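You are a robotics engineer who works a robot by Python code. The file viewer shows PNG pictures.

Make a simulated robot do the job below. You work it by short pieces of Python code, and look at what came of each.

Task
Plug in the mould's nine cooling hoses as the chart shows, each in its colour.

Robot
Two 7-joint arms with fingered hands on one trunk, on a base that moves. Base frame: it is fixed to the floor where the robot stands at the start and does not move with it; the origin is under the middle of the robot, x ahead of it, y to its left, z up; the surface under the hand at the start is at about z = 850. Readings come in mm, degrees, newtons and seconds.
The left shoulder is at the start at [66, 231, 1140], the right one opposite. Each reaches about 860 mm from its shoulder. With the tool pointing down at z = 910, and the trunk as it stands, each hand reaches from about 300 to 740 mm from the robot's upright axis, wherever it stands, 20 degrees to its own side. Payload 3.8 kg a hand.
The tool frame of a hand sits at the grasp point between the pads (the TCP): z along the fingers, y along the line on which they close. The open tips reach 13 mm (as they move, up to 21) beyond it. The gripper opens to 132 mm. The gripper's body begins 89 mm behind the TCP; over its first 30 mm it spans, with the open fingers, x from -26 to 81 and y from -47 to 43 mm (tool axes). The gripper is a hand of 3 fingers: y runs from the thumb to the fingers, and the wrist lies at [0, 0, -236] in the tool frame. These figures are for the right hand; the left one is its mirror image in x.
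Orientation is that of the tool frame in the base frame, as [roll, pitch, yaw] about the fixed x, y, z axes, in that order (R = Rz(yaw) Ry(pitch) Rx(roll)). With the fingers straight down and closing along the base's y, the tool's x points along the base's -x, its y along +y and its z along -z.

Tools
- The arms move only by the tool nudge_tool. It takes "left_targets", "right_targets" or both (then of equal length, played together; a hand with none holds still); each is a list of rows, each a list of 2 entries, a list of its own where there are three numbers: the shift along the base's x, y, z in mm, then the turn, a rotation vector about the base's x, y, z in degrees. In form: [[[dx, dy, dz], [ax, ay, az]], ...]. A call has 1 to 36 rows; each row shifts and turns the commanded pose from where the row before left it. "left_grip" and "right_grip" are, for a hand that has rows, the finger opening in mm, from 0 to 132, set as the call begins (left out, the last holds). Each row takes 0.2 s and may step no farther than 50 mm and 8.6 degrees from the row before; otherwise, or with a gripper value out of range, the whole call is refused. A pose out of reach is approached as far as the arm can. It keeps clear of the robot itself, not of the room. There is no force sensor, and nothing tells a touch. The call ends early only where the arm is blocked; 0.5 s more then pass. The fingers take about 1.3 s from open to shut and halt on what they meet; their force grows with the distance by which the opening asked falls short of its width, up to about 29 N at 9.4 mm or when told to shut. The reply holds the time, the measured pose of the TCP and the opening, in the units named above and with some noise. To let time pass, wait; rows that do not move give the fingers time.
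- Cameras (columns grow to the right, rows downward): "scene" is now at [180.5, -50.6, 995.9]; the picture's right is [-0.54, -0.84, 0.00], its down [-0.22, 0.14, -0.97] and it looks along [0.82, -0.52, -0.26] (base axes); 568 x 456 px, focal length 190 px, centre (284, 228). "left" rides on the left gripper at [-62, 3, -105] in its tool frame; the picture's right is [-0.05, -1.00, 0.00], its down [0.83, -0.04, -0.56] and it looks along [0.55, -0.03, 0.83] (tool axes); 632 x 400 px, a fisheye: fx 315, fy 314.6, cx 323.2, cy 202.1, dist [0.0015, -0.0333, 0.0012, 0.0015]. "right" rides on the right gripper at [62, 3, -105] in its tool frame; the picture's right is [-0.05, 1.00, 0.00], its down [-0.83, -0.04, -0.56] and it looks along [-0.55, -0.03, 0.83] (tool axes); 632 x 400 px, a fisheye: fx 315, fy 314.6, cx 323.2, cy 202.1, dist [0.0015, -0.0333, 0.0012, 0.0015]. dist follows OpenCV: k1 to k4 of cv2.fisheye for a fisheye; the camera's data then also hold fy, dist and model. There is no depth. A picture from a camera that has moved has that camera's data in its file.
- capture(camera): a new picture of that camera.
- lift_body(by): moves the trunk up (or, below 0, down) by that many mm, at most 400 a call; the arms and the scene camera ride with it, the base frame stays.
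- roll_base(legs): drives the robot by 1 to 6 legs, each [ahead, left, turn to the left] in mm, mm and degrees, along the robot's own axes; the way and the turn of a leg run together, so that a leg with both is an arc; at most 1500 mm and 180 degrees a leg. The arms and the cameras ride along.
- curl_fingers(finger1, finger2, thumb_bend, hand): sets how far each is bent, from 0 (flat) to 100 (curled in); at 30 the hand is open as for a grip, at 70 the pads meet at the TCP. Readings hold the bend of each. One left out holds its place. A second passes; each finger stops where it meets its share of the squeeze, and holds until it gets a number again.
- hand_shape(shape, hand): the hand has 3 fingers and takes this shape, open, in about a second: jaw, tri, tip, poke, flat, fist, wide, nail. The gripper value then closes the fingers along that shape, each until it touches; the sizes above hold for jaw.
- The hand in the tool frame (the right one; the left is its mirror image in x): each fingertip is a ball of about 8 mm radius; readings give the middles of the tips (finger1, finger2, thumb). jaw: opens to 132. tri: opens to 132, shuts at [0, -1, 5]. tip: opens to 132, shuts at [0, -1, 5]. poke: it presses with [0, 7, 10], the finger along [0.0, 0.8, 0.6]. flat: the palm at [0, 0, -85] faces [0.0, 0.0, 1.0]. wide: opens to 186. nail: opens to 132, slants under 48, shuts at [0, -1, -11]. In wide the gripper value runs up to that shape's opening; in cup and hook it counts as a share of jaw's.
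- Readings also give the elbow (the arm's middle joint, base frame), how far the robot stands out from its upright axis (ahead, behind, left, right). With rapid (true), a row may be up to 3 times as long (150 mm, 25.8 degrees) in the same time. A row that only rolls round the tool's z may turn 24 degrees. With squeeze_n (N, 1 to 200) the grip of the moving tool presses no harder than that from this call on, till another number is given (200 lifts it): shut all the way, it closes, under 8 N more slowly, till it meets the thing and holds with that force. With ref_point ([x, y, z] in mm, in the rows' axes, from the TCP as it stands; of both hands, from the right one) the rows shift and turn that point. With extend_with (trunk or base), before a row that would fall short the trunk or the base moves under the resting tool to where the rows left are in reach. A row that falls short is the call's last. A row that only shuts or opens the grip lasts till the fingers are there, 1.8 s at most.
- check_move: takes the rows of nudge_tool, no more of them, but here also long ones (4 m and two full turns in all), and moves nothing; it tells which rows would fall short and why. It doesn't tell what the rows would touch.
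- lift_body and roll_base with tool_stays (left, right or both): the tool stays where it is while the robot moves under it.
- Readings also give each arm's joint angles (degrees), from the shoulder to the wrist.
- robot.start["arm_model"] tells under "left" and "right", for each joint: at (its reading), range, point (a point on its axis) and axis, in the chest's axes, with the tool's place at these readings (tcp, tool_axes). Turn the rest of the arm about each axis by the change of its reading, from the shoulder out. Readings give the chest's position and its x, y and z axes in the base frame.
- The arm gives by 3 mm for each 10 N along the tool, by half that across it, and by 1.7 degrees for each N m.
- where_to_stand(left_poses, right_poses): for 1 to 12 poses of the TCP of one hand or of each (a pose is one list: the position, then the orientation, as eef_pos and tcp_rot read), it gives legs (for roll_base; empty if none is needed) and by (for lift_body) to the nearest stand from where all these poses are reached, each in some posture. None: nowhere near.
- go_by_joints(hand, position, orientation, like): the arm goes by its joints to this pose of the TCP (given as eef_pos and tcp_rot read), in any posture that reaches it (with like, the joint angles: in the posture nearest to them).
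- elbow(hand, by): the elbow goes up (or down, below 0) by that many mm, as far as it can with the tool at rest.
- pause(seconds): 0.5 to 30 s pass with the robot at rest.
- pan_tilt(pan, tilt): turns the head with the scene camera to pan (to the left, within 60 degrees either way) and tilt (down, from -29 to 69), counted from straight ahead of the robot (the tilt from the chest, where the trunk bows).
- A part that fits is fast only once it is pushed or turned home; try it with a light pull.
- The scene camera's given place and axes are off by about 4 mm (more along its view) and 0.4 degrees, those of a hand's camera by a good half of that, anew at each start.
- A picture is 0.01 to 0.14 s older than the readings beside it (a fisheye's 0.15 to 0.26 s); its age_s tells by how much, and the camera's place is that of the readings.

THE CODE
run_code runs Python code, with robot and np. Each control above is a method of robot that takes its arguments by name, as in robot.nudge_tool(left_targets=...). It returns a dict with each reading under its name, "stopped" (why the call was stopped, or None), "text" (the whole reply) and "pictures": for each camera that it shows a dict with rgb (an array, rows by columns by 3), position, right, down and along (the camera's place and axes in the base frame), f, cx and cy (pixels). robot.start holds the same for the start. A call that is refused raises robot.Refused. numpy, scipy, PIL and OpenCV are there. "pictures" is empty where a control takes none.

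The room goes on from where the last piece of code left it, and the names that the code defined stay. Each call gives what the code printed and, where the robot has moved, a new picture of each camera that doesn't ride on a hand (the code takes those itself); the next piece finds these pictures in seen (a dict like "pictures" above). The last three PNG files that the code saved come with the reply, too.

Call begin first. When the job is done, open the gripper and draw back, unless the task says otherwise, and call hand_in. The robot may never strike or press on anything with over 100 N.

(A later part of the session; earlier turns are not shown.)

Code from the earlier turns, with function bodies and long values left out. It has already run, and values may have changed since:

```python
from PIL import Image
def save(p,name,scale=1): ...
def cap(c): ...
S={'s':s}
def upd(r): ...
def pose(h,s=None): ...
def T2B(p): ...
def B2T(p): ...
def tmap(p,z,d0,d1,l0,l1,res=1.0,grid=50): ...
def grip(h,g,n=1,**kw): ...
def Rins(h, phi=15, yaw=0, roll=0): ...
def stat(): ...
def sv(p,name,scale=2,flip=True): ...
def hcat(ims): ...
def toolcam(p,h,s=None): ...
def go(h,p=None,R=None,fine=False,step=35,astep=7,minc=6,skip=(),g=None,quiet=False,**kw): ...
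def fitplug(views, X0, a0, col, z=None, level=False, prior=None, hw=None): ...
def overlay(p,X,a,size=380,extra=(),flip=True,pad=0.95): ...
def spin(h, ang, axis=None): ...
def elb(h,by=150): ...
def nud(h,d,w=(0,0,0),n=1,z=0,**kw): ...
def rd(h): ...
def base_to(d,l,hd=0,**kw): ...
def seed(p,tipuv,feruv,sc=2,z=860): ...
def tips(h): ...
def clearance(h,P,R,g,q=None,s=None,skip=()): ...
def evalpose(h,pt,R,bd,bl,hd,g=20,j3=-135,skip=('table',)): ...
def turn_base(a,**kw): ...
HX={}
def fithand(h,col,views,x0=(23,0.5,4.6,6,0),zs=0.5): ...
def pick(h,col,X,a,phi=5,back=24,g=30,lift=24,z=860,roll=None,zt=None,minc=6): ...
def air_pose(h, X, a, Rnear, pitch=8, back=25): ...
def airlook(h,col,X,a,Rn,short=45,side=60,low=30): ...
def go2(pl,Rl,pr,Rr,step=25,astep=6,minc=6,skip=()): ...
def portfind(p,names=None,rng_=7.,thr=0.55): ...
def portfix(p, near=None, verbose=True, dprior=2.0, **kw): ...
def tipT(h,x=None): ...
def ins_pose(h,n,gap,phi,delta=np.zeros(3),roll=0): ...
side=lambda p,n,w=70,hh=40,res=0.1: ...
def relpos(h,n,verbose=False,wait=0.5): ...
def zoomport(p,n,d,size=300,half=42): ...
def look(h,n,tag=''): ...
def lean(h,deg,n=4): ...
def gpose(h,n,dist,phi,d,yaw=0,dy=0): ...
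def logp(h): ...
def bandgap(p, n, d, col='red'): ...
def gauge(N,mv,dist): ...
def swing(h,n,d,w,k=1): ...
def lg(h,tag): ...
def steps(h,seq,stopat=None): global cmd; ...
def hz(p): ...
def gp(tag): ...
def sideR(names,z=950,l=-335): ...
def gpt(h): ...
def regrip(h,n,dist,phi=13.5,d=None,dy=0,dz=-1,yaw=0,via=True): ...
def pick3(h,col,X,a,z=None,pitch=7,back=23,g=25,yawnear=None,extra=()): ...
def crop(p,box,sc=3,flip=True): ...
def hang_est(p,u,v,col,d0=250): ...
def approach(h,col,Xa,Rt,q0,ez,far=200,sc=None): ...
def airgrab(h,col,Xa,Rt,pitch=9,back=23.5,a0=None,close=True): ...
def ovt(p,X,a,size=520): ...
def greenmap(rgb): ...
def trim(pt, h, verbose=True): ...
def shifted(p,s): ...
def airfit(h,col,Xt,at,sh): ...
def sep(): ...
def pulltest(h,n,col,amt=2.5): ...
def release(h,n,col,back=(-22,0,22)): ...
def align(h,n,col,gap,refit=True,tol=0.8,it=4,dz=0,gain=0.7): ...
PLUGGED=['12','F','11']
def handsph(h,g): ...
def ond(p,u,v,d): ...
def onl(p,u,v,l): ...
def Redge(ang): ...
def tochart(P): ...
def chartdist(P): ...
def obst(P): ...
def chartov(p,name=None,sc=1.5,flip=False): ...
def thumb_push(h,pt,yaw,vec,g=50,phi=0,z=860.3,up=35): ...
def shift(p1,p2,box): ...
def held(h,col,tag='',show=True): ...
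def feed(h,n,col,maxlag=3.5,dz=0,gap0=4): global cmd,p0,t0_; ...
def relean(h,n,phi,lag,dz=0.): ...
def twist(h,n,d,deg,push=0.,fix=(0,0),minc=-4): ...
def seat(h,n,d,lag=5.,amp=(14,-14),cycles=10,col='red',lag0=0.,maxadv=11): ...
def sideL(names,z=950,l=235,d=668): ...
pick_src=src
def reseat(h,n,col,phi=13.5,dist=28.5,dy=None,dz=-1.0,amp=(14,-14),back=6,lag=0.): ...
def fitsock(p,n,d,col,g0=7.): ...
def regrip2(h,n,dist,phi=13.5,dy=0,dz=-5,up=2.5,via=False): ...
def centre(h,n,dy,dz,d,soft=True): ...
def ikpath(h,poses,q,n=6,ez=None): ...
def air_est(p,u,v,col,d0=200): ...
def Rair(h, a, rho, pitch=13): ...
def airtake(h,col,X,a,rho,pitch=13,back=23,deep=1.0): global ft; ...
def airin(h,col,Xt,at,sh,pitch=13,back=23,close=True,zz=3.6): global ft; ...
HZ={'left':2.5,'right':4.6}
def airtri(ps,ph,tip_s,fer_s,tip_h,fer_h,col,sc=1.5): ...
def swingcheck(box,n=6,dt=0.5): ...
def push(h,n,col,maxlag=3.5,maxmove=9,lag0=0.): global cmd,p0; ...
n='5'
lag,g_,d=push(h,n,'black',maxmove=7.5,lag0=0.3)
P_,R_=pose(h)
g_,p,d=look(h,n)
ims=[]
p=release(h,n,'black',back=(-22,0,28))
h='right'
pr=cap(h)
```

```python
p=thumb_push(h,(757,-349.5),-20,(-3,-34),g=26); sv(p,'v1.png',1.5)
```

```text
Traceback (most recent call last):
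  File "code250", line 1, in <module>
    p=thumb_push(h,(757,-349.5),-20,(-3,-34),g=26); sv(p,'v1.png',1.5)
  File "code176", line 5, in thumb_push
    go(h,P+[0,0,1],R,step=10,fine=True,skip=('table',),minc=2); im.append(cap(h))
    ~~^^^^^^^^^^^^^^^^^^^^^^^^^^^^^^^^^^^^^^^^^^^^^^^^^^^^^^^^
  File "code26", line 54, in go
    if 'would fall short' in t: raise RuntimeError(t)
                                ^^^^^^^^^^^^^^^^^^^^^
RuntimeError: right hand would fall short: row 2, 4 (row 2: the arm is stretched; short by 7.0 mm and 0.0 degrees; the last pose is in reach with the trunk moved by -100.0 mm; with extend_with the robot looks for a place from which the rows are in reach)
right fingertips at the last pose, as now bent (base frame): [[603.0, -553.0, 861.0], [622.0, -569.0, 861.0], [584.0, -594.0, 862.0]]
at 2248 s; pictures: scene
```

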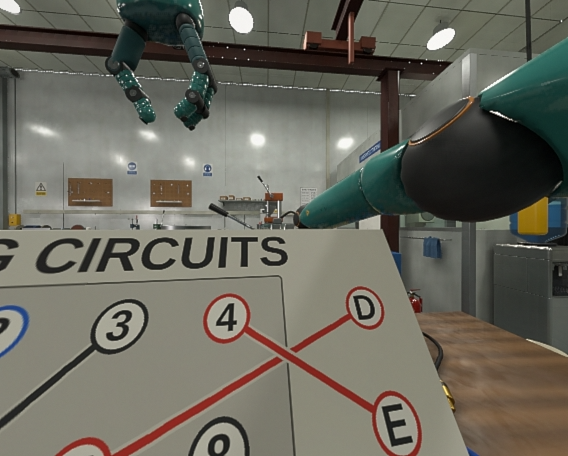

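```python
stat(); print(clearance(h,*pose(h),26,S['s'][h+'_joint angles'],S['s'])[:3])
go(h,[700,-360,1000],Rins(h,10,-10),step=20,minc=3); elb(h); chartov(cap('scene')).save('v0.png')
for bl,hd in [(-221,0),(-221,10),(-300,10),(-380,15),(-300,20)]:
    print(bl,hd,[evalpose(h,[755,-335,866],Rins(h,phi,-15),135,bl,hd) for phi in (4,14)],evalpose(h,[722,-385,866],Rins(h,4,-5),135,bl,hd))
```

```text
t 2248.4 base [ 131.2 -222.    -0.3] chest [ 115.5 -222.  1184.4]
  left [ 579.8 -108.9 1258.5] q [151.6, 49.7, -121.2, 80.9, -37.6, 85.8, 133.1] elbow [ 330.    82.7 1474.4] open 28.1 clear 316
  right [ 762.6 -329.8  900. ] q [97.5, 10.7, -120.9, 11.8, -43.3, 79.6, 126.0] elbow [ 469.3 -393.1 1166. ] open 25.5 clear 75
[(15.6, 'red', 'mj'), (17.2, 'chart', 'fore'), (17.7, 'pipeR', 'mj')]
right T [ 699.  -360.2  997.2] err [-1.  -0.2 -2.8] ang 0.4 q [ 121   42 -121   80  -61   58  148] open 25.5 clr (43.0, 'red', 'mj') path 15.6
right elbow [ 427.4 -472.5 1379.2] q [ 131   34 -140   79  -39   48  137] None
-221 0 [(65, [102, 22, -124, 42, -48, 61, 134]), (70, [109, 25, -130, 60, -57, 46, 150])] (106, [108, 32, -131, 63, -46, 50, 127])
-221 10 [(105, [107, 38, -131, 63, -48, 51, 142]), (95, [111, 39, -134, 76, -66, 41, 161])] (126, [110, 47, -134, 78, -54, 45, 136])
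-300 10 [(106, [106, 27, -128, 53, -47, 56, 146]), (96, [110, 28, -132, 67, -61, 45, 163])] (133, [111, 37, -133, 73, -50, 46, 140])
-380 15 [(116, [104, 23, -126, 47, -47, 59, 151]), (103, [109, 24, -130, 61, -59, 49, 167])] (143, [111, 33, -133, 70, -49, 48, 147])
-300 20 [(134, [108, 42, -133, 70, -51, 49, 154]), (111, [116, 38, -144, 81, -59, 36, 169])] (147, [112, 52, -135, 86, -59, 43, 150])
at 2252 s; pictures: scene, v0.png
```

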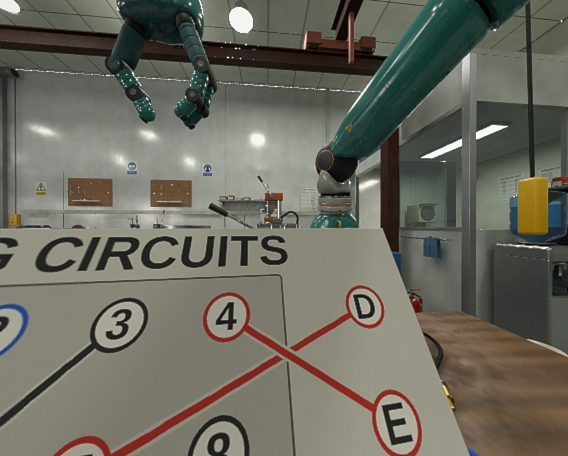

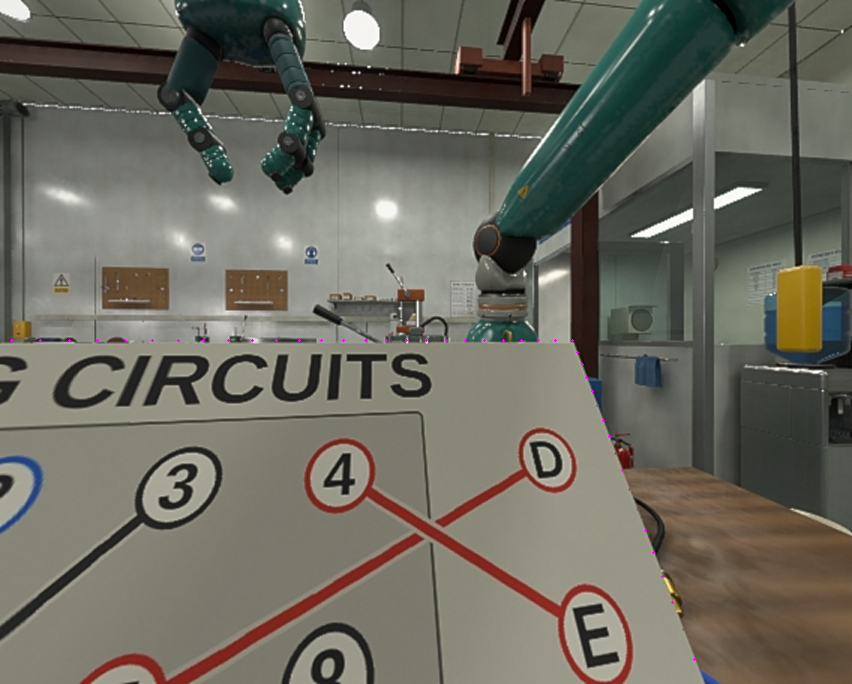

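```python
turn_base(12.5,tool_stays='right'); elb(h)
p=thumb_push(h,(757,-349.5),-18,(-3,-34),g=26,phi=3); sv(p,'v1.png',1.5); stat()
```

```text
base [ 131.8 -222.9   11.9] None
right elbow [ 458.3 -493.8 1403.9] q [ 136   50 -148   94  -48   44  146] None
right T [ 763.1 -328.9  866.6] err [-0.6 -0.1  0.1] ang 0.2 q [ 105   39 -129   60  -49   55  144] open 25.5 clr (12.9, 'red', 'mj') path 12.3
t 2266.3 base [ 131.8 -222.9   11.9] chest [ 116.1 -225.4 1182.3]
  left [ 545.5  -17.3 1257.9] q [152.3, 49.9, -121.1, 81.1, -37.6, 86.0, 133.3] elbow [ 265.2  118.2 1471.7] open 28.1 clear 361
  right [ 761.8 -356.7  901.2] q [109.0, 44.6, -129.3, 64.6, -49.2, 56.3, 142.8] elbow [ 518.3 -482.  1278. ] open 25.6 clear 187
at 2266 s; pictures: scene, v0.png, v1.png
```

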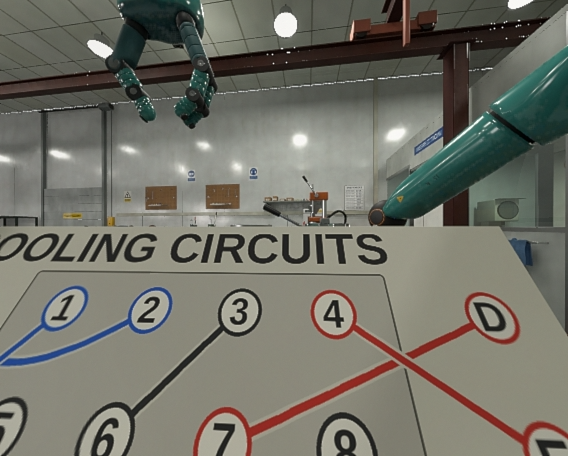

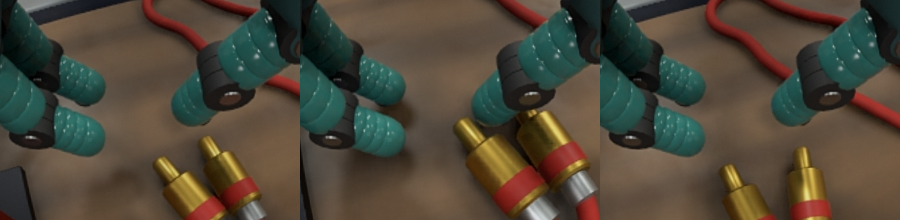

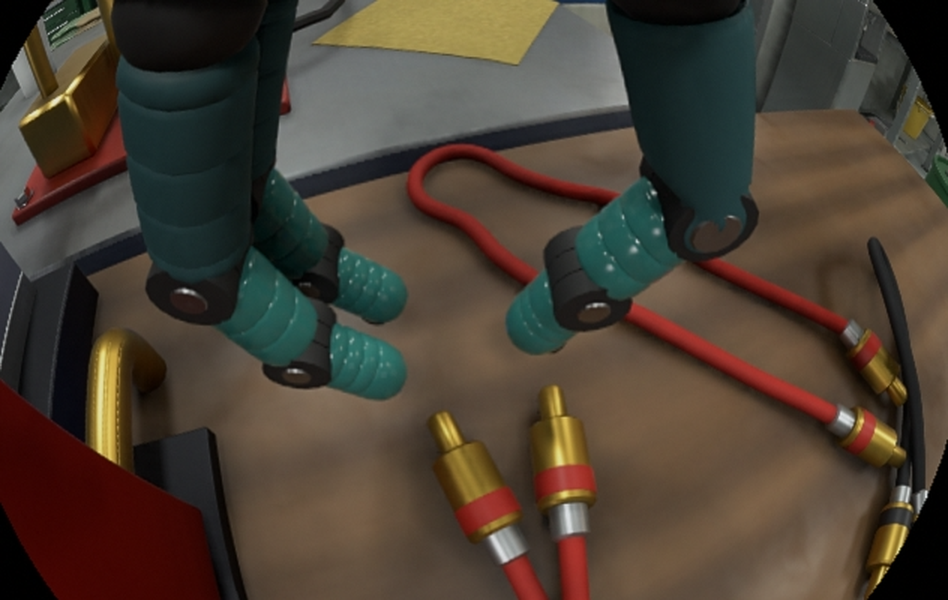

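```python
src=pick_src.replace("minc=6):","minc=6,side=0.):").replace("print('aim',Pg,round(yaw,1),rl)","aT_=B2T(a); Pg=Pg+side*np.array([-aT_[1],aT_[0],0]); print('aim',Pg,round(yaw,1),rl)").replace("go(h,Pg+[0,0,4],Rg,fine=True,skip=('table',),minc=minc)","go(h,Pg+[0,0,14],Rg,fine=True,skip=('table',),minc=minc,quiet=True); go(h,Pg+[0,0,4],Rg,step=4,fine=True,skip=('table',),minc=minc)")
exec(src); pick_src2=src
X,a,f=fitplug([p],*seed(p,(552,387),(570,520),1.5),'red',level=True,z=860); print(B2T(X),B2T(a)*100,f)
X2,a2,f=fitplug([p],*seed(p,(440,413),(506,545),1.5),'red',level=True,z=860); print(B2T(X2),B2T(a2)*100,f)
print('apart at 11/35',np.linalg.norm(X-11*a-X2+11*a2),np.linalg.norm(X-35*a-X2+35*a2))
hcat([overlay(p,X,a),overlay(p,X2,a2)]).save('v0.png')
```

```text
[ 739.8 -381.5  860. ] [ 95.6 -29.3   0. ] -18.14896923576033
[ 741.6 -348.3  860. ] [99.6  9.4  0. ] -21.837073536461823
apart at 11/35 28.95545644267354 19.64109192856442
at 2266 s; pictures: v0.png
```

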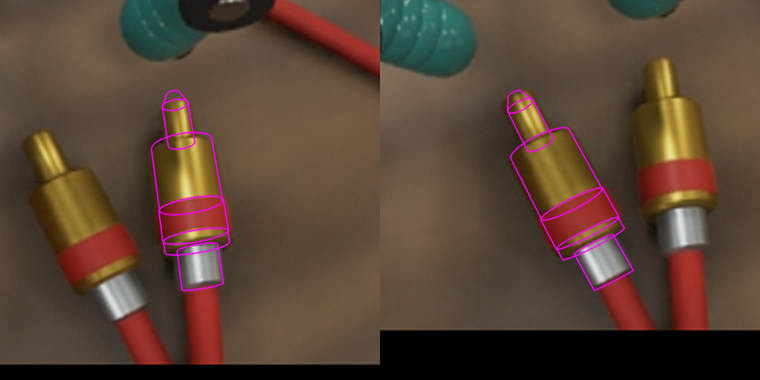

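```python
X,a=pick(h,'red',X,a,phi=3,back=23.5,g=21,side=-5.5); sv(cap(h),'v1.png',1.5)
```

```text
plug [ 740.7 -383.2  860. ] [ 94.4 -33.1   0. ] -12.5
aim [ 716.8 -380.4  864.7] -19.3 3.5
right T [ 717.2 -380.3  869.4] err [0.4 0.1 0.7] ang 0.5 q [ 110   52 -133   82  -56   44  152] open 21.1 clr (35.0, 'table', 'md') path 34.3
tips z [860.9 862.3 860.1]
right [ 717.4 -379.9  865.2] [176.6, 3.0, 139.5] open 13.7 [[11.9, 12.9, 3.5], [-11.6, 13.8, 4.4], [0.1, -12.9, 3.5]]
right [ 716.5 -379.7  889.2] [176.7, 3.1, 139.5] open 13.6 [[11.9, 12.9, 3.5], [-11.6, 13.8, 4.4], [0.1, -12.9, 3.5]]
right in hand: back 24.8 y 1.8 z 4.7 pitch 8.3 yaw -5.2 f -14.8
at 2284 s; pictures: scene, v0.png, v1.png
```

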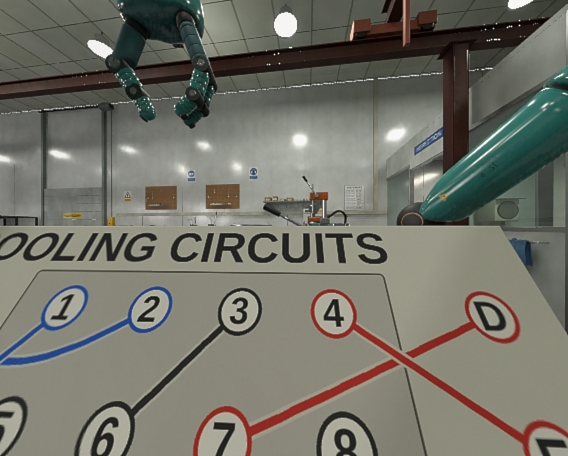

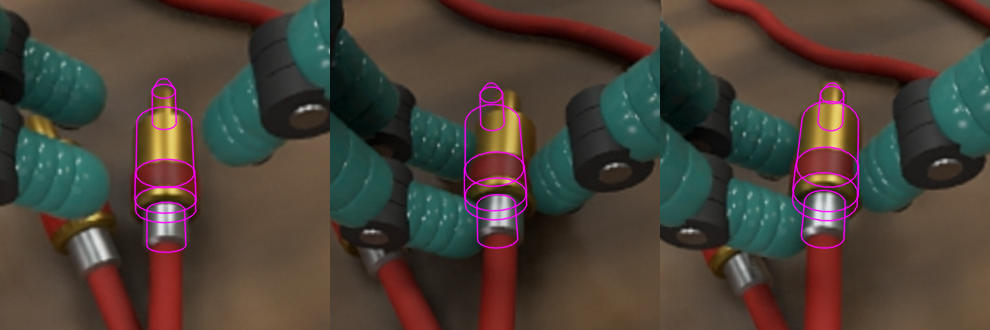

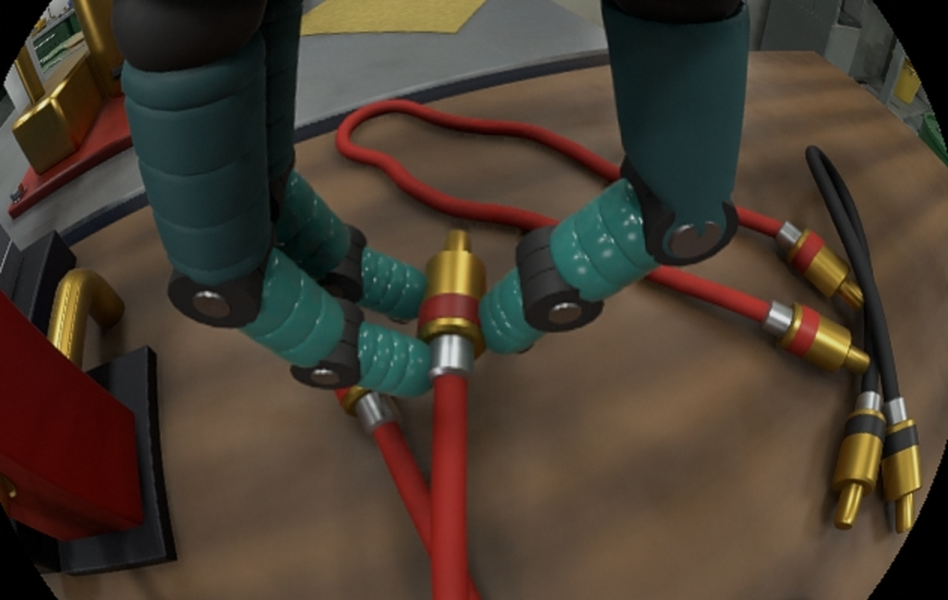

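```python
n='E'; ims=[]; HZ['right']=4.6
go(h,[690,-350,975],Rins(h,8,-8),step=15,astep=4,quiet=True); go(h,[645,-290,990],Rins(h,8,2),step=15,astep=4,quiet=True); held(h,'red')
P,R=ins_pose(h,n,18,8.5); go(h,P,R,step=10,fine=True); held(h,'red')
p,d=align(h,n,'red',17,refit=False,it=2); ims.append(zoomport(p,n,d,300)); sv(p,'v1.png',1.5)
lag,g_,d=feed(h,n,'red'); hcat(ims).save('v0.png')
```

```text
right in hand: back 22.2 y 3.2 z 5.0 pitch 7.6 yaw -4.7 f -16.0
  open 13.6 [[11.9, 12.9, 3.5], [-11.6, 13.8, 4.4], [0.1, -12.9, 3.5]]
right T [ 646.3 -240.3  980.8] err [-0.  -1.   0.4] ang 0.2 q [ 127   46 -125   97  -64   51  157] open 13.6 clr (30.9, 'red', 'box') path 30.8
right in hand: back 22.4 y 1.6 z 5.4 pitch 5.1 yaw -4.8 f -11.7
  open 13.6 [[11.9, 12.9, 3.5], [-11.6, 13.8, 4.4], [0.1, -12.9, 3.5]]
 gap 17 err [-0.  -1.7  2.9] axis [99.8 -0.5  5.9] d [-0.7 -1.2 -1.1] 5
 gap 17 err [-1.  -0.3 -0.7] axis [99.8 -0.5  5.9] d [ 0.5 -0.9 -1.1] 5
 gap 4 err [-13.6  -0.2  -1. ] axis [99.8 -0.5  5.9] d [ 0.1 -1.  -0.8] 5
 gap 4 err [-1.6 -1.7 -3.1] axis [99.8 -0.5  5.9] d [0.7 0.4 1.2] 5
 gap 4 err [-0.  -0.6  4.2] axis [99.8 -0.5  5.9] d [-0.1  0.5 -1. ] 4
 gap 4 err [-0.8  2.  -2.6] axis [99.8 -0.5  5.9] d [0.5 0.  0.3] 5
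 gap 4 err [-0.7  0.1 -0.7] axis [99.8 -0.5  5.9] d [ 0.1 -1.2 -0.5] 5
depth/lag -1.7/-1.0 0.4/-1.1 1.6/-0.3 4.1/-0.8 5.5/-0.2 7.0/0.3 10.0/-0.7
fed grasp pt - port [-27.9  -0.8  -0.4] lean 8.4 open 13.1 [[11.9, 12.9, 3.5], [-11.6, 13.8, 4.4], [0.1, -12.9, 3.5]]
bandgap 7.4 [(2.8, 'red', 'box'), (14.5, 'top', 'palm')]
at 2305 s; pictures: scene, v1.png, v0.png
```

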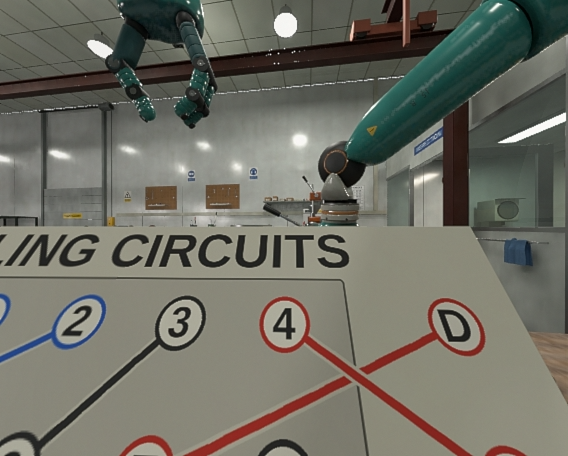

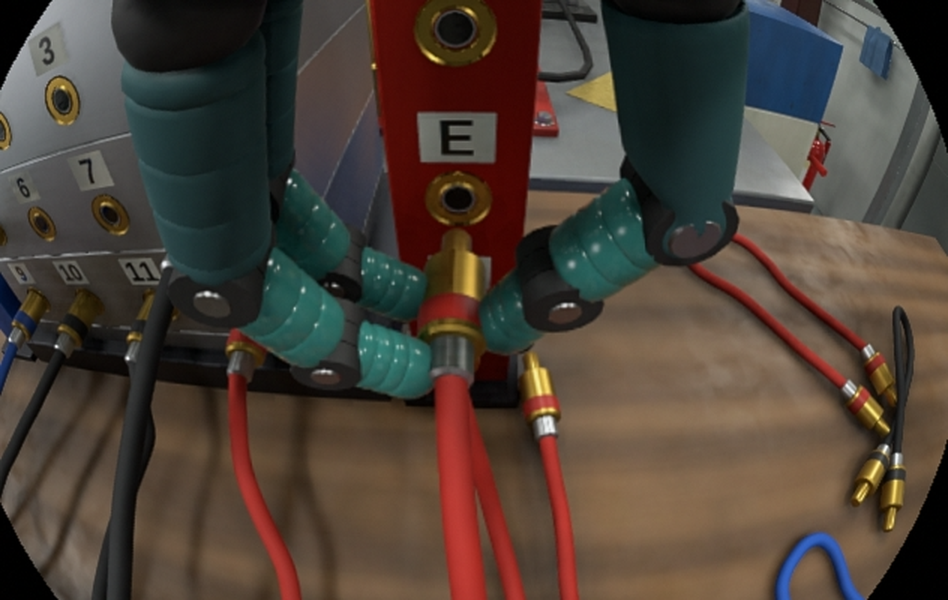

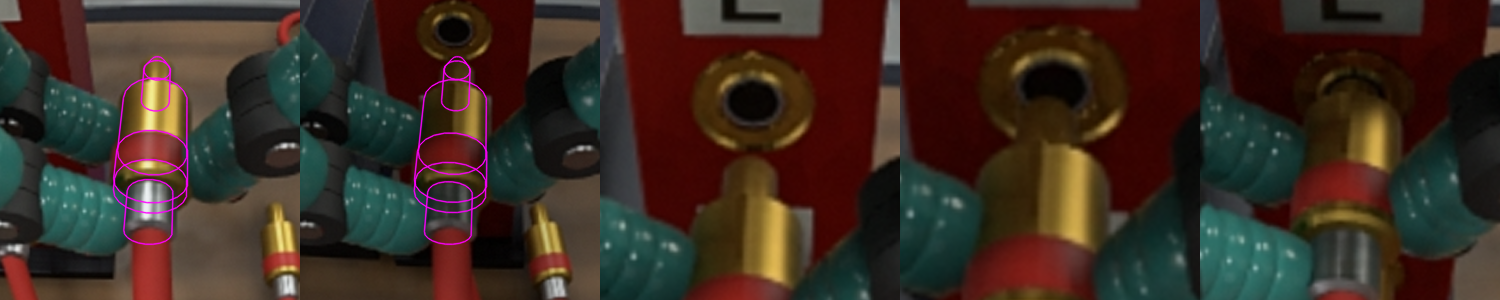

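```python
def finish(h,n,col,phi=13.5,dist=28.5,turn=0,lag=0.,sag=-4.5,amp=(14,-14)):
    if lag>0.8: nud(h,[-lag+0.6,0,0])
    grip(h,26,n=3); nud(h,[-10,0,8 if not turn else 20],n=3)
    if turn: turn_base(turn,tool_stays=h); elb(h)
    g_,p,d=look(h,n,'open'); print('bandgap %.1f'%bandgap(p,n,d,col))
    o=(0,0) if h=='right' else (-2.3,2.3)
    p,d=regrip2(h,n,dist,phi=phi,dy=o[0],dz=sag+o[1],up=0,via=False)
    if S['s'][h+'_opening']<9: raise RuntimeError('regrip missed')
    centre(h,n,o[0],-2.5+o[1],d); look(h,n,'level')
    adv=seat(h,n,None,amp=amp,col=col,maxadv=9,lag0=0.5)
    g_,p,d=look(h,n); b=bandgap(p,n,d,col); print('bandgap %.1f'%b,clearance(h,*pose(h),12,S['s'][h+'_joint angles'],S['s'],('table',))[:2]); return b
ims=[]
try: b=finish(h,n,'red',turn=-12)
finally: hcat(ims).save('v0.png')
```

```text
base [ 134.5 -226.2    0. ] None
right elbow [ 415.7 -378.  1387.7] q [ 138   18 -144   77  -21   46  123] None
open grasp pt - port [-38.3  -4.7  21.6] lean 8.1 open 26.6 [[12.4, 20.9, 5.0], [-12.3, 21.4, 5.0], [-0.4, -22.3, 3.6]]
bandgap 10.1
soft grasp pt - port [-29.4  -0.8  -6. ] lean 13.5 open 12.0 [[11.3, 11.1, 4.9], [-11.7, 14.2, 4.6], [-0.5, -16.6, 4.0]]
gripped grasp pt - port [-29.2  -0.6  -6.3] lean 13.5 open 11.1 [[12.0, 9.7, 4.5], [-12.3, 13.1, 5.9], [1.1, -15.1, 4.2]]
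centred [-27.9   0.2  -3. ]
level grasp pt - port [-27.8   0.3  -2.7] lean 13.3 open 10.6 [[11.9, 9.7, 5.7], [-11.7, 12.1, 5.1], [-0.3, -15.5, 2.6]]
pushed 0.4 2.8(0.5,0.5) 2.9(0.0,-0.7) 4.4(0.3,-0.8) 5.8(-0.3,-0.7) 6.9(0.9,-1.1) 7.2(-0.1,-0.4) 5.9(0.1,-0.4) end 5.8 lag 6.4
 grasp pt - port [-22.6  -0.8  -2.3] lean 13.6 open 11.8 [[12.3, 8.5, 5.0], [-11.7, 12.1, 5.1], [-0.3, -15.5, 2.6]]
bandgap -2.3 [(2.1, 'red', 'tip'), (17.4, 'top', 'palm')]
at 2345 s; pictures: scene, v0.png
```

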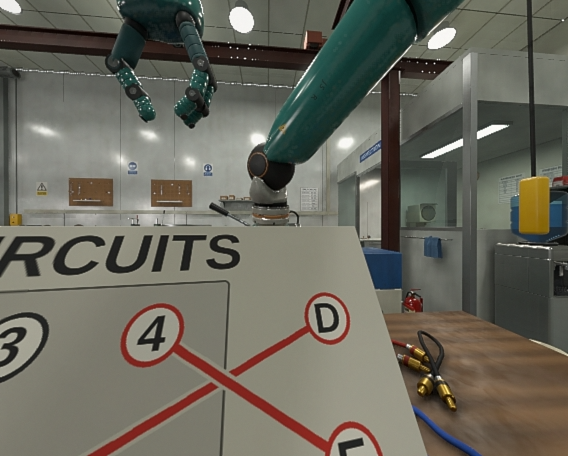

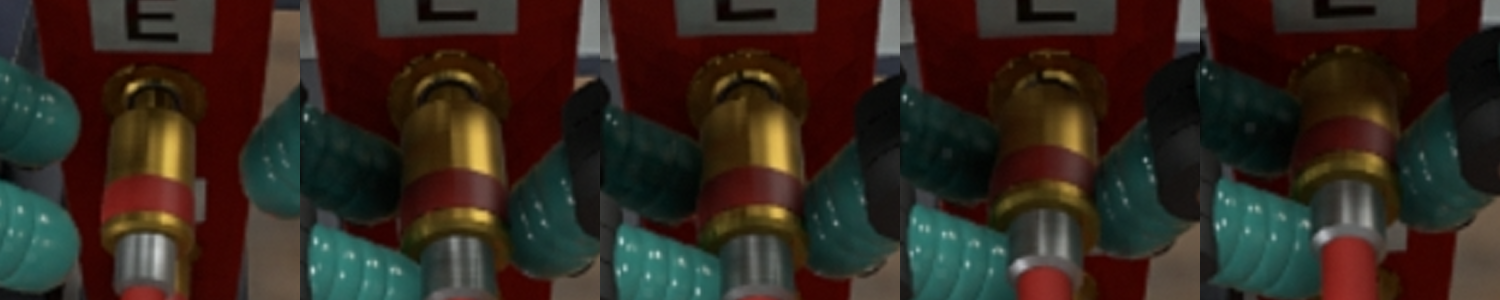

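```python
ims=[]
pulltest(h,n,'red'); p=release(h,n,'red',back=(-22,0,28)); PLUGGED.append('E'); hcat(ims).save('v1.png')
go(h,[630,-300,1150],Rins(h,10,0),step=25,quiet=True); go(h,[560,-520,1260],Rins(h,5,10),quiet=True)
base_to(133,-540)
h='left'; go(h,[620,-470,1200],Rins(h,0,0),g=60,quiet=True); spin(h,-146); elb(h)
go(h,[690,-495,1000],Rins(h,0,-146))
upd(robot.pause(seconds=0.6)); pl=cap(h); sv(pl,'v0.png')
```

```text
pull: moved -1.0 of 2.5 bandgap -2.1
released: bandgap -0.1
base [ 133.9 -548.4   -0.2] None
left q [127  43 -93  70 -56  95  -4]
left elbow [ 350.  -341.2 1462.5] q [ 150   30 -144   69  -14   78  -28] None
left T [ 691.4 -494.1  999.6] err [ 1.4  0.9 -0.4] ang 0.1 q [ 120   25 -125   58  -39   68  -19] open 60.1 clr (134.6, 'table', 'tip') path 135.0
at 2368 s; pictures: scene, v1.png, v0.png
```

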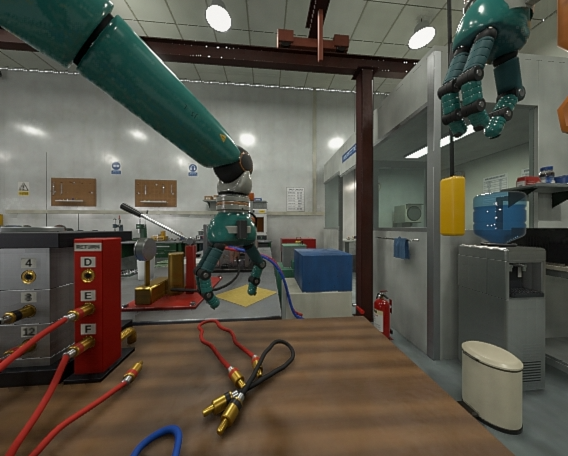

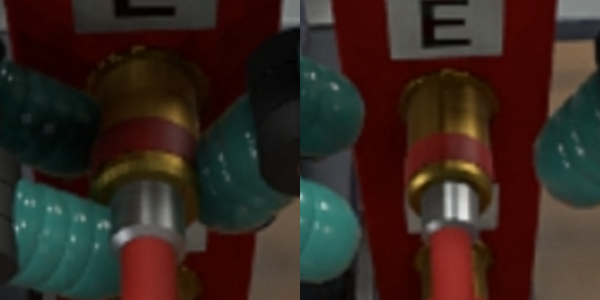

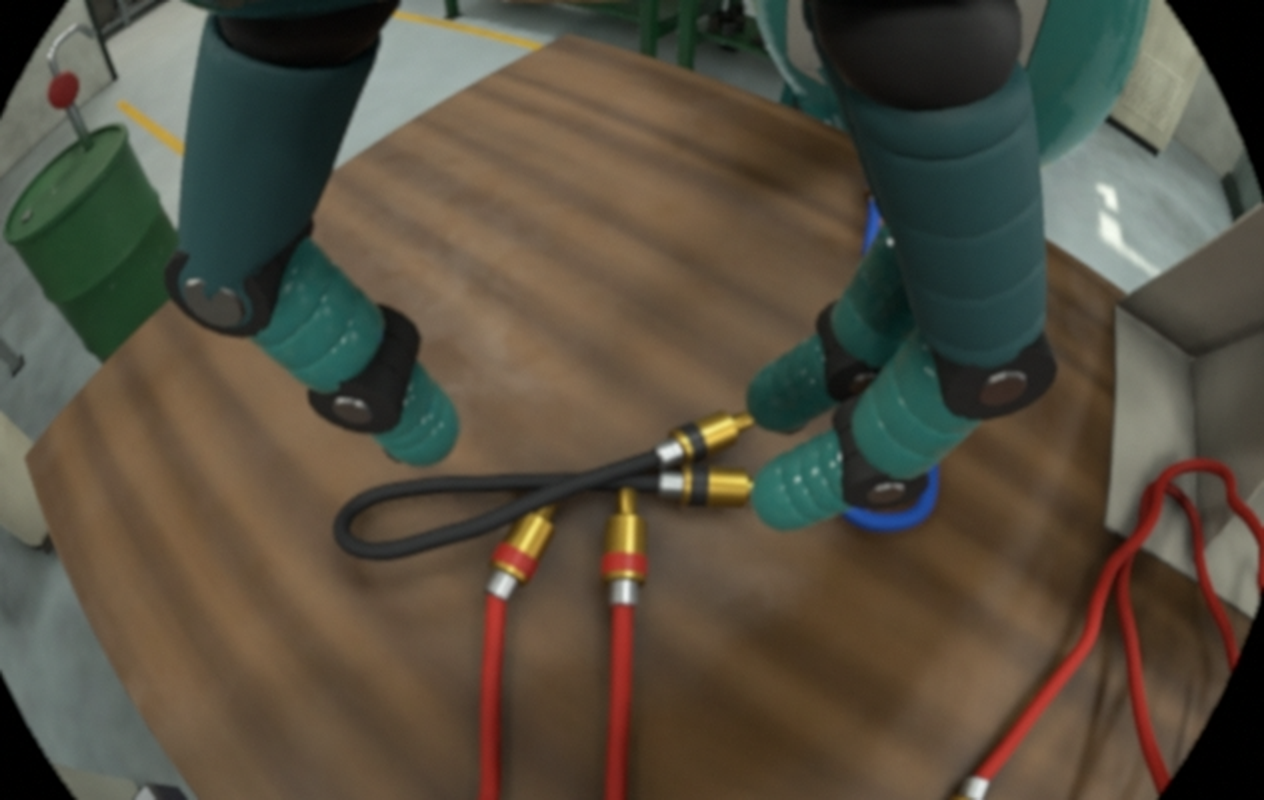

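```python
HZ['left']=4.8
X,a,f=fitplug([pl],*seed(pl,(627,490),(624,592)),'red',level=True,z=860); print(B2T(X),B2T(a)*100,f)
X,a=pick(h,'red',X,a,phi=3,back=23.5,g=26)
assert S['s'][h+'_opening']>9
go(h,[690,-470,1000],Rins(h,6,-140),step=18,quiet=True); im2=[Image.fromarray(cap('scene')['rgb'])]
go(h,[670,-470,1200],Rins(h,10,-110),step=20,quiet=True); im2.append(Image.fromarray(cap('scene')['rgb'])); hcat(im2).save('v1.png'); rd(h)
```

```text
[ 657.4 -513.8  860. ] [-81.5 -58.    0. ] -8.65485184437917
plug [ 660.  -512.9  860. ] [-82.1 -57.    0. ] -14.1
aim [ 679.2 -499.3  864.7] -145.2 -3.5
left T [ 679.  -499.8  868.9] err [-0.2 -0.5  0.2] ang 0.4 q [ 107   17 -127   51  -40   64  -19] open 26.0 clr (34.3, 'table', 'md') path 34.2
tips z [859.9 861.6 861.6]
left [ 680.4 -501.7  864.6] [176.8, -2.8, -166.0] open 13.7 [[-11.8, 11.2, 4.8], [11.6, 13.7, 3.8], [0.3, -15.4, 4.0]]
left [ 678.3 -498.   884.8] [176.6, -3.0, -165.8] open 13.4 [[-11.8, 11.2, 4.8], [12.3, 13.1, 5.1], [0.3, -13.9, 3.1]]
left in hand: back 21.9 y -2.6 z 5.7 pitch 5.2 yaw -1.9 f -12.9
left [ 670.1 -468.7 1200.4] [179.8, -10.5, -131.0] open 0.1 [[-13.0, -1.2, 2.6], [12.6, 0.9, 3.5], [-0.3, -0.6, 0.6]]
at 2393 s; pictures: scene, v0.png, v1.png
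```

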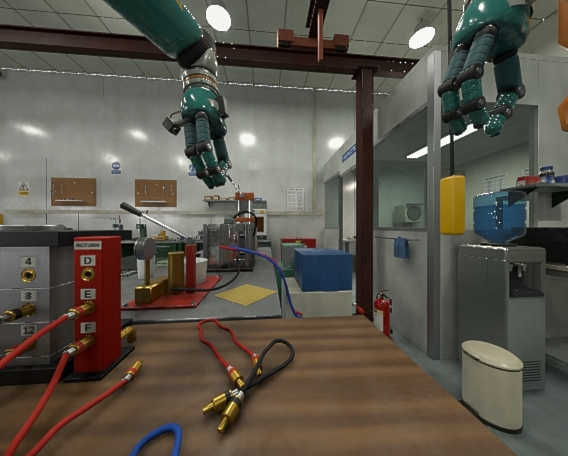

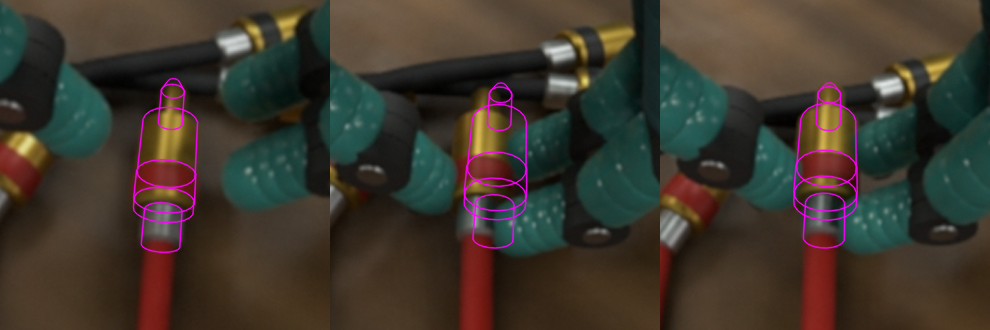

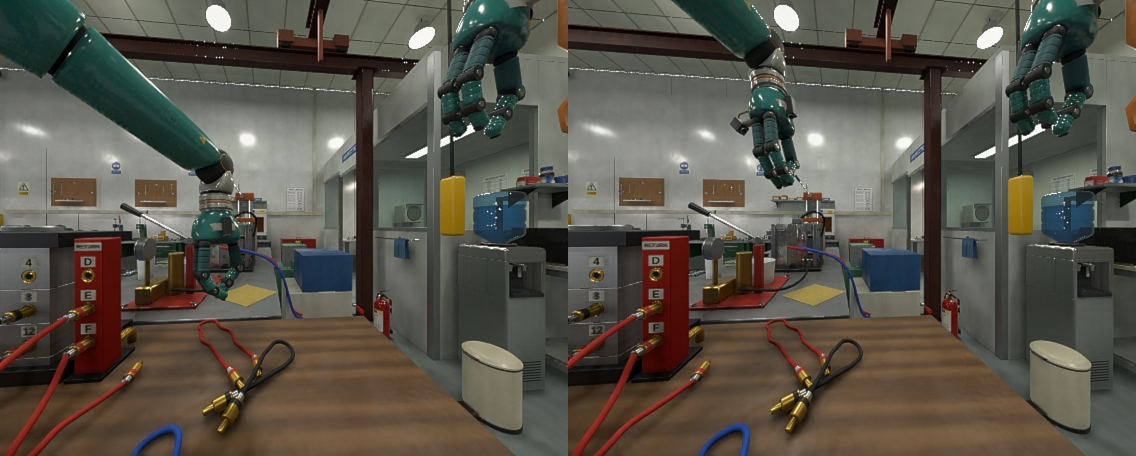

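```python
src=pick_src2.replace("grip(h,0,n=5); rd(h)","grip(h,0,n=7,squeeze_n=6); nud(h,[0,0,-2.2],n=2,z=1); print('pressed tips z',tips(h)[:,2]); grip(h,0,n=4,squeeze_n=200); rd(h)").replace("nud(h,[0,0,3],n=5)","nud(h,[0,0,5],n=5)")
exec(src); pick_src3=src
go(h,[690,-495,960],Rins(h,2,-146),g=40); elb(h)
upd(robot.pause(seconds=0.6)); pl=cap(h); sv(pl,'v0.png',1.5)
X,a,f=fitplug([pl],X,a,'red',level=True,z=860); print(B2T(X),B2T(a)*100,f); overlay(pl,X,a).save('v1.png')
```

```text
left T [ 689.3 -493.3  960.9] err [-0.7  1.7  0.9] ang 0.6 q [ 116   25 -124   59  -41   66  -18] open 41.1 clr (95.5, 'table', 'tip') path 94.6
left elbow [ 451.7 -360.3 1316.5] q [ 121   20 -138   58  -23   62  -26] None
[ 657.3 -510.2  860. ] [-82.  -57.3   0. ] -10.284749952796535
at 2397 s; pictures: scene, v0.png, v1.png
```

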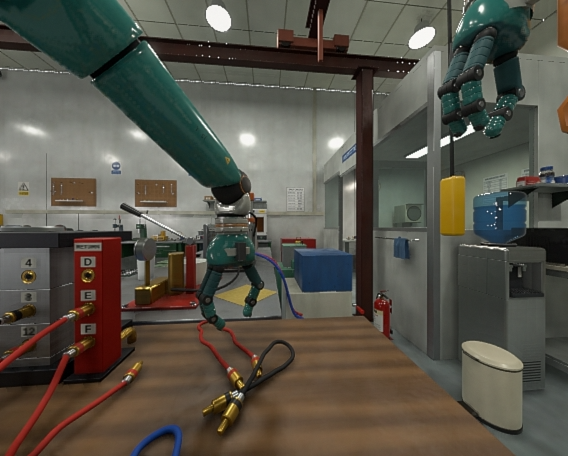

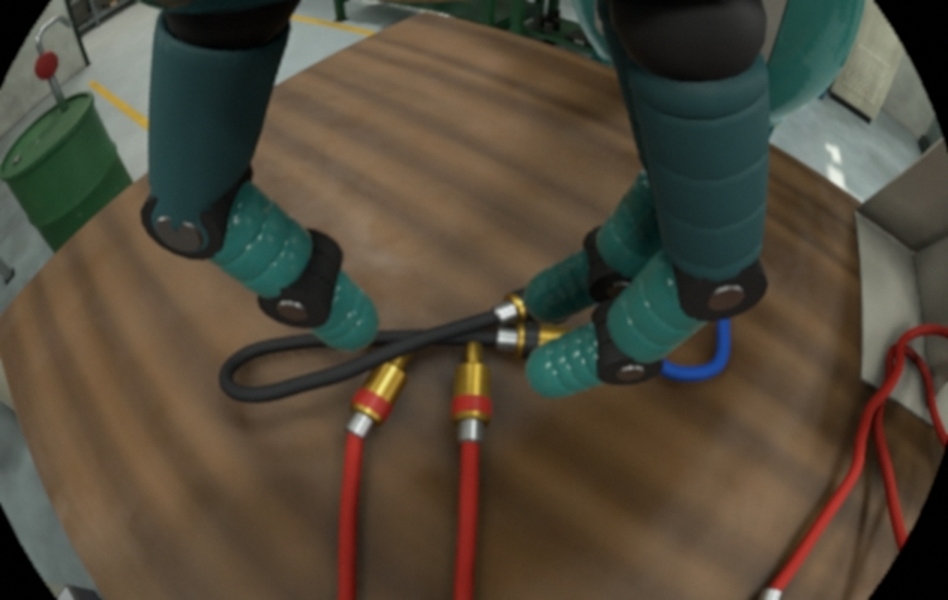

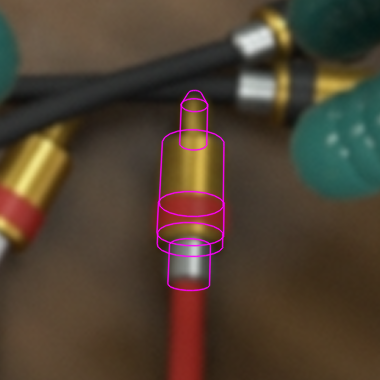

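```python
X,a=pick(h,'red',X,a,phi=2,back=23.5,g=25,roll=-1.5)
v=toolcam(cap(h),h); fithand(h,'red',[v],x0=HX[h],zs=3)
```

```text
plug [ 657.8 -510.9  860. ] [-81.8 -57.5   0. ] -14.8
aim [ 676.8 -497.1  865. ] -144.9 -1.5
left T [ 676.1 -497.9  869.7] err [-0.7 -0.9  0.7] ang 0.5 q [ 109   20 -126   57  -42   59  -16] open 24.9 clr (36.7, 'table', 'md') path 36.0
tips z [859.6 860.3 860.3]
pressed tips z [857.6 859.4 859.9]
left [ 679.2 -498.1  862.7] [178.9, -1.8, -165.8] open 14.5 [[-12.2, 11.5, 4.9], [11.5, 14.4, 5.2], [-0.1, -14.0, 3.2]]
left [ 675.9 -497.2  887.3] [178.6, -1.8, -165.8] open 14.4 [[-12.2, 11.5, 4.9], [11.5, 14.4, 5.2], [-0.1, -14.0, 3.2]]
left in hand: back 25.1 y -2.6 z 5.3 pitch 3.5 yaw -2.2 f -13.9
left in hand: back 25.3 y -2.5 z 5.9 pitch 2.9 yaw -2.6 f -13.8
at 2416 s; pictures: scene, v0.png
```

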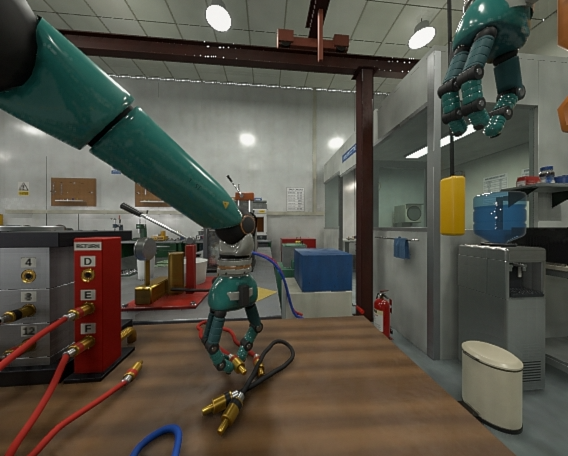

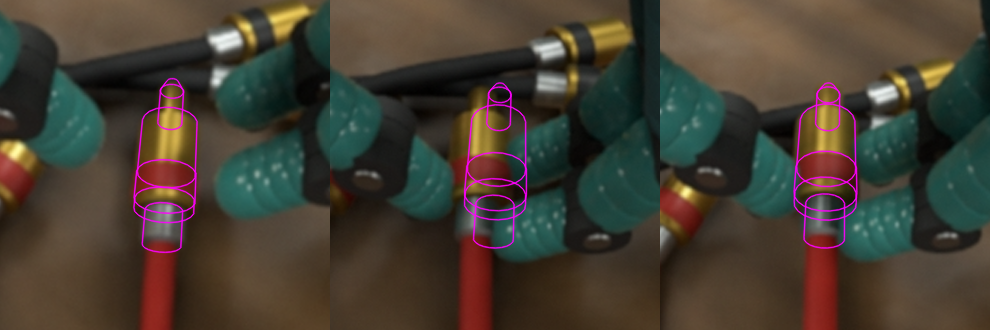

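```python
def chk(h):
    if S['s'][h+'_opening']<7: raise RuntimeError('plug lost from '+h)
go(h,[690,-470,1000],Rins(h,6,-140),step=16,quiet=True); chk(h); im2=[Image.fromarray(cap('scene')['rgb'])]
go(h,[660,-470,1200],Rins(h,10,-110),step=18,quiet=True); chk(h); im2.append(Image.fromarray(cap('scene')['rgb'])); hcat(im2).save('v1.png')
go(h,[630,-500,1340],Rins(h,25,-60),step=16,astep=4,quiet=True); chk(h)
go(h,[620,-530,1440],Rins(h,45,-20),step=14,astep=4); chk(h)
upd(robot.pause(seconds=3)); ps=cap('scene'); save(ps,'v0.png',1.5)
```

```text
left T [ 620.9 -531.7 1436.2] err [ 0.9 -1.7 -3.8] ang 0.7 q [ 161   48 -112   76  -52   65  124] open 13.9 clr (227.1, 'other wrist', 'mj') path 228.0
at 2433 s; pictures: scene, v1.png, v0.png
```

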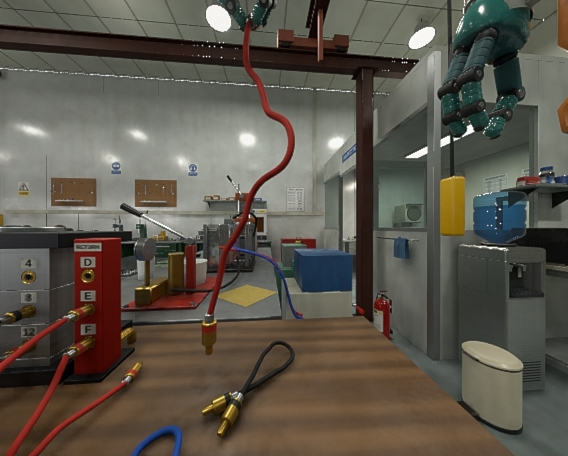

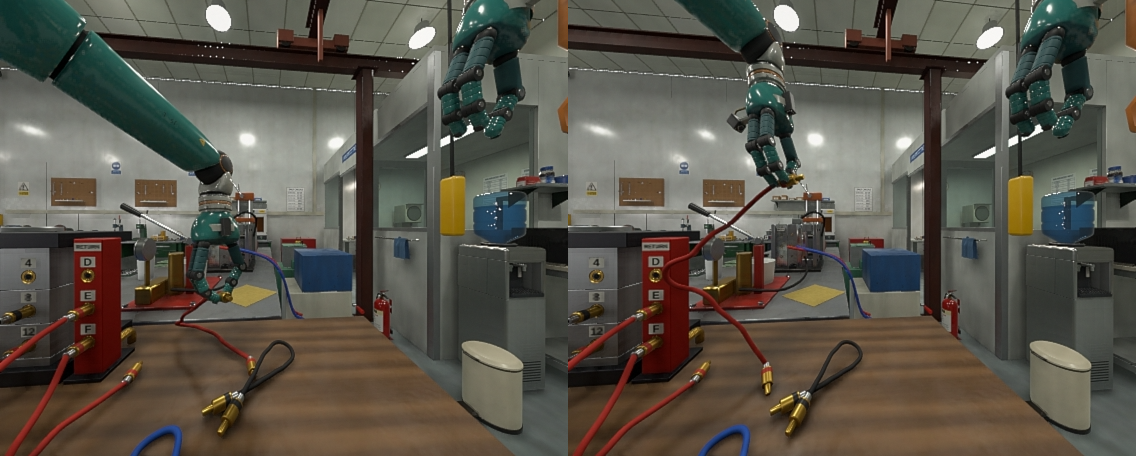

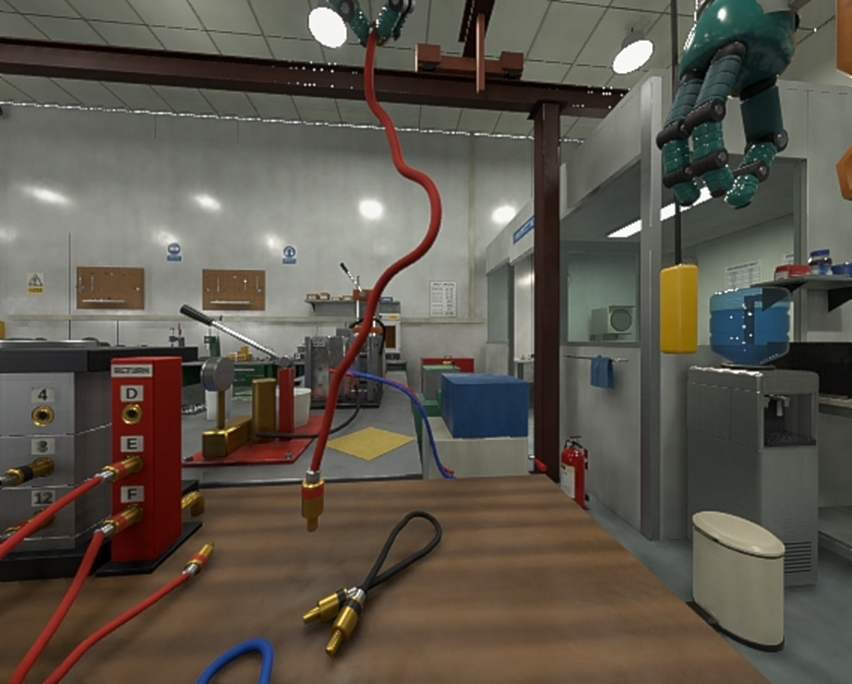

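```python
X,a=air_est(ps,208,342,'red',d0=270); a=T2B([0,0,-1.])
h='right'; R=Rair(h,a,70,11); P,R=air_pose(h,X,a,R,11,23); print(B2T(P),B2T(R[:,2]))
go(h,[600,-720,1100],Rins(h,-10,0,25),g=32,quiet=True)
go(h,B2T(P-100*R[:,2]),R,step=20)
upd(robot.pause(seconds=10)); ps=cap('scene'); ph=cap(h); save(ps,'v0.png',1.5); sv(ph,'v1.png',1.5); chk('left')
```

```text
[ 589.7 -476.   968.6] [  -1.5   -2.7 -100. ] -8.51094707491152
[ 591.3 -480.2  992.5] [-0.3  0.9 -0.2]
right T [ 621.2 -572.2 1014.5] err [-3.6  0.3  2.9] ang 0.6 q [  90   43 -107   60   16   77  152] open 32.0 clr (142.0, 'table', 'tip') path 138.9
at 2451 s; pictures: scene, v0.png, v1.png
```

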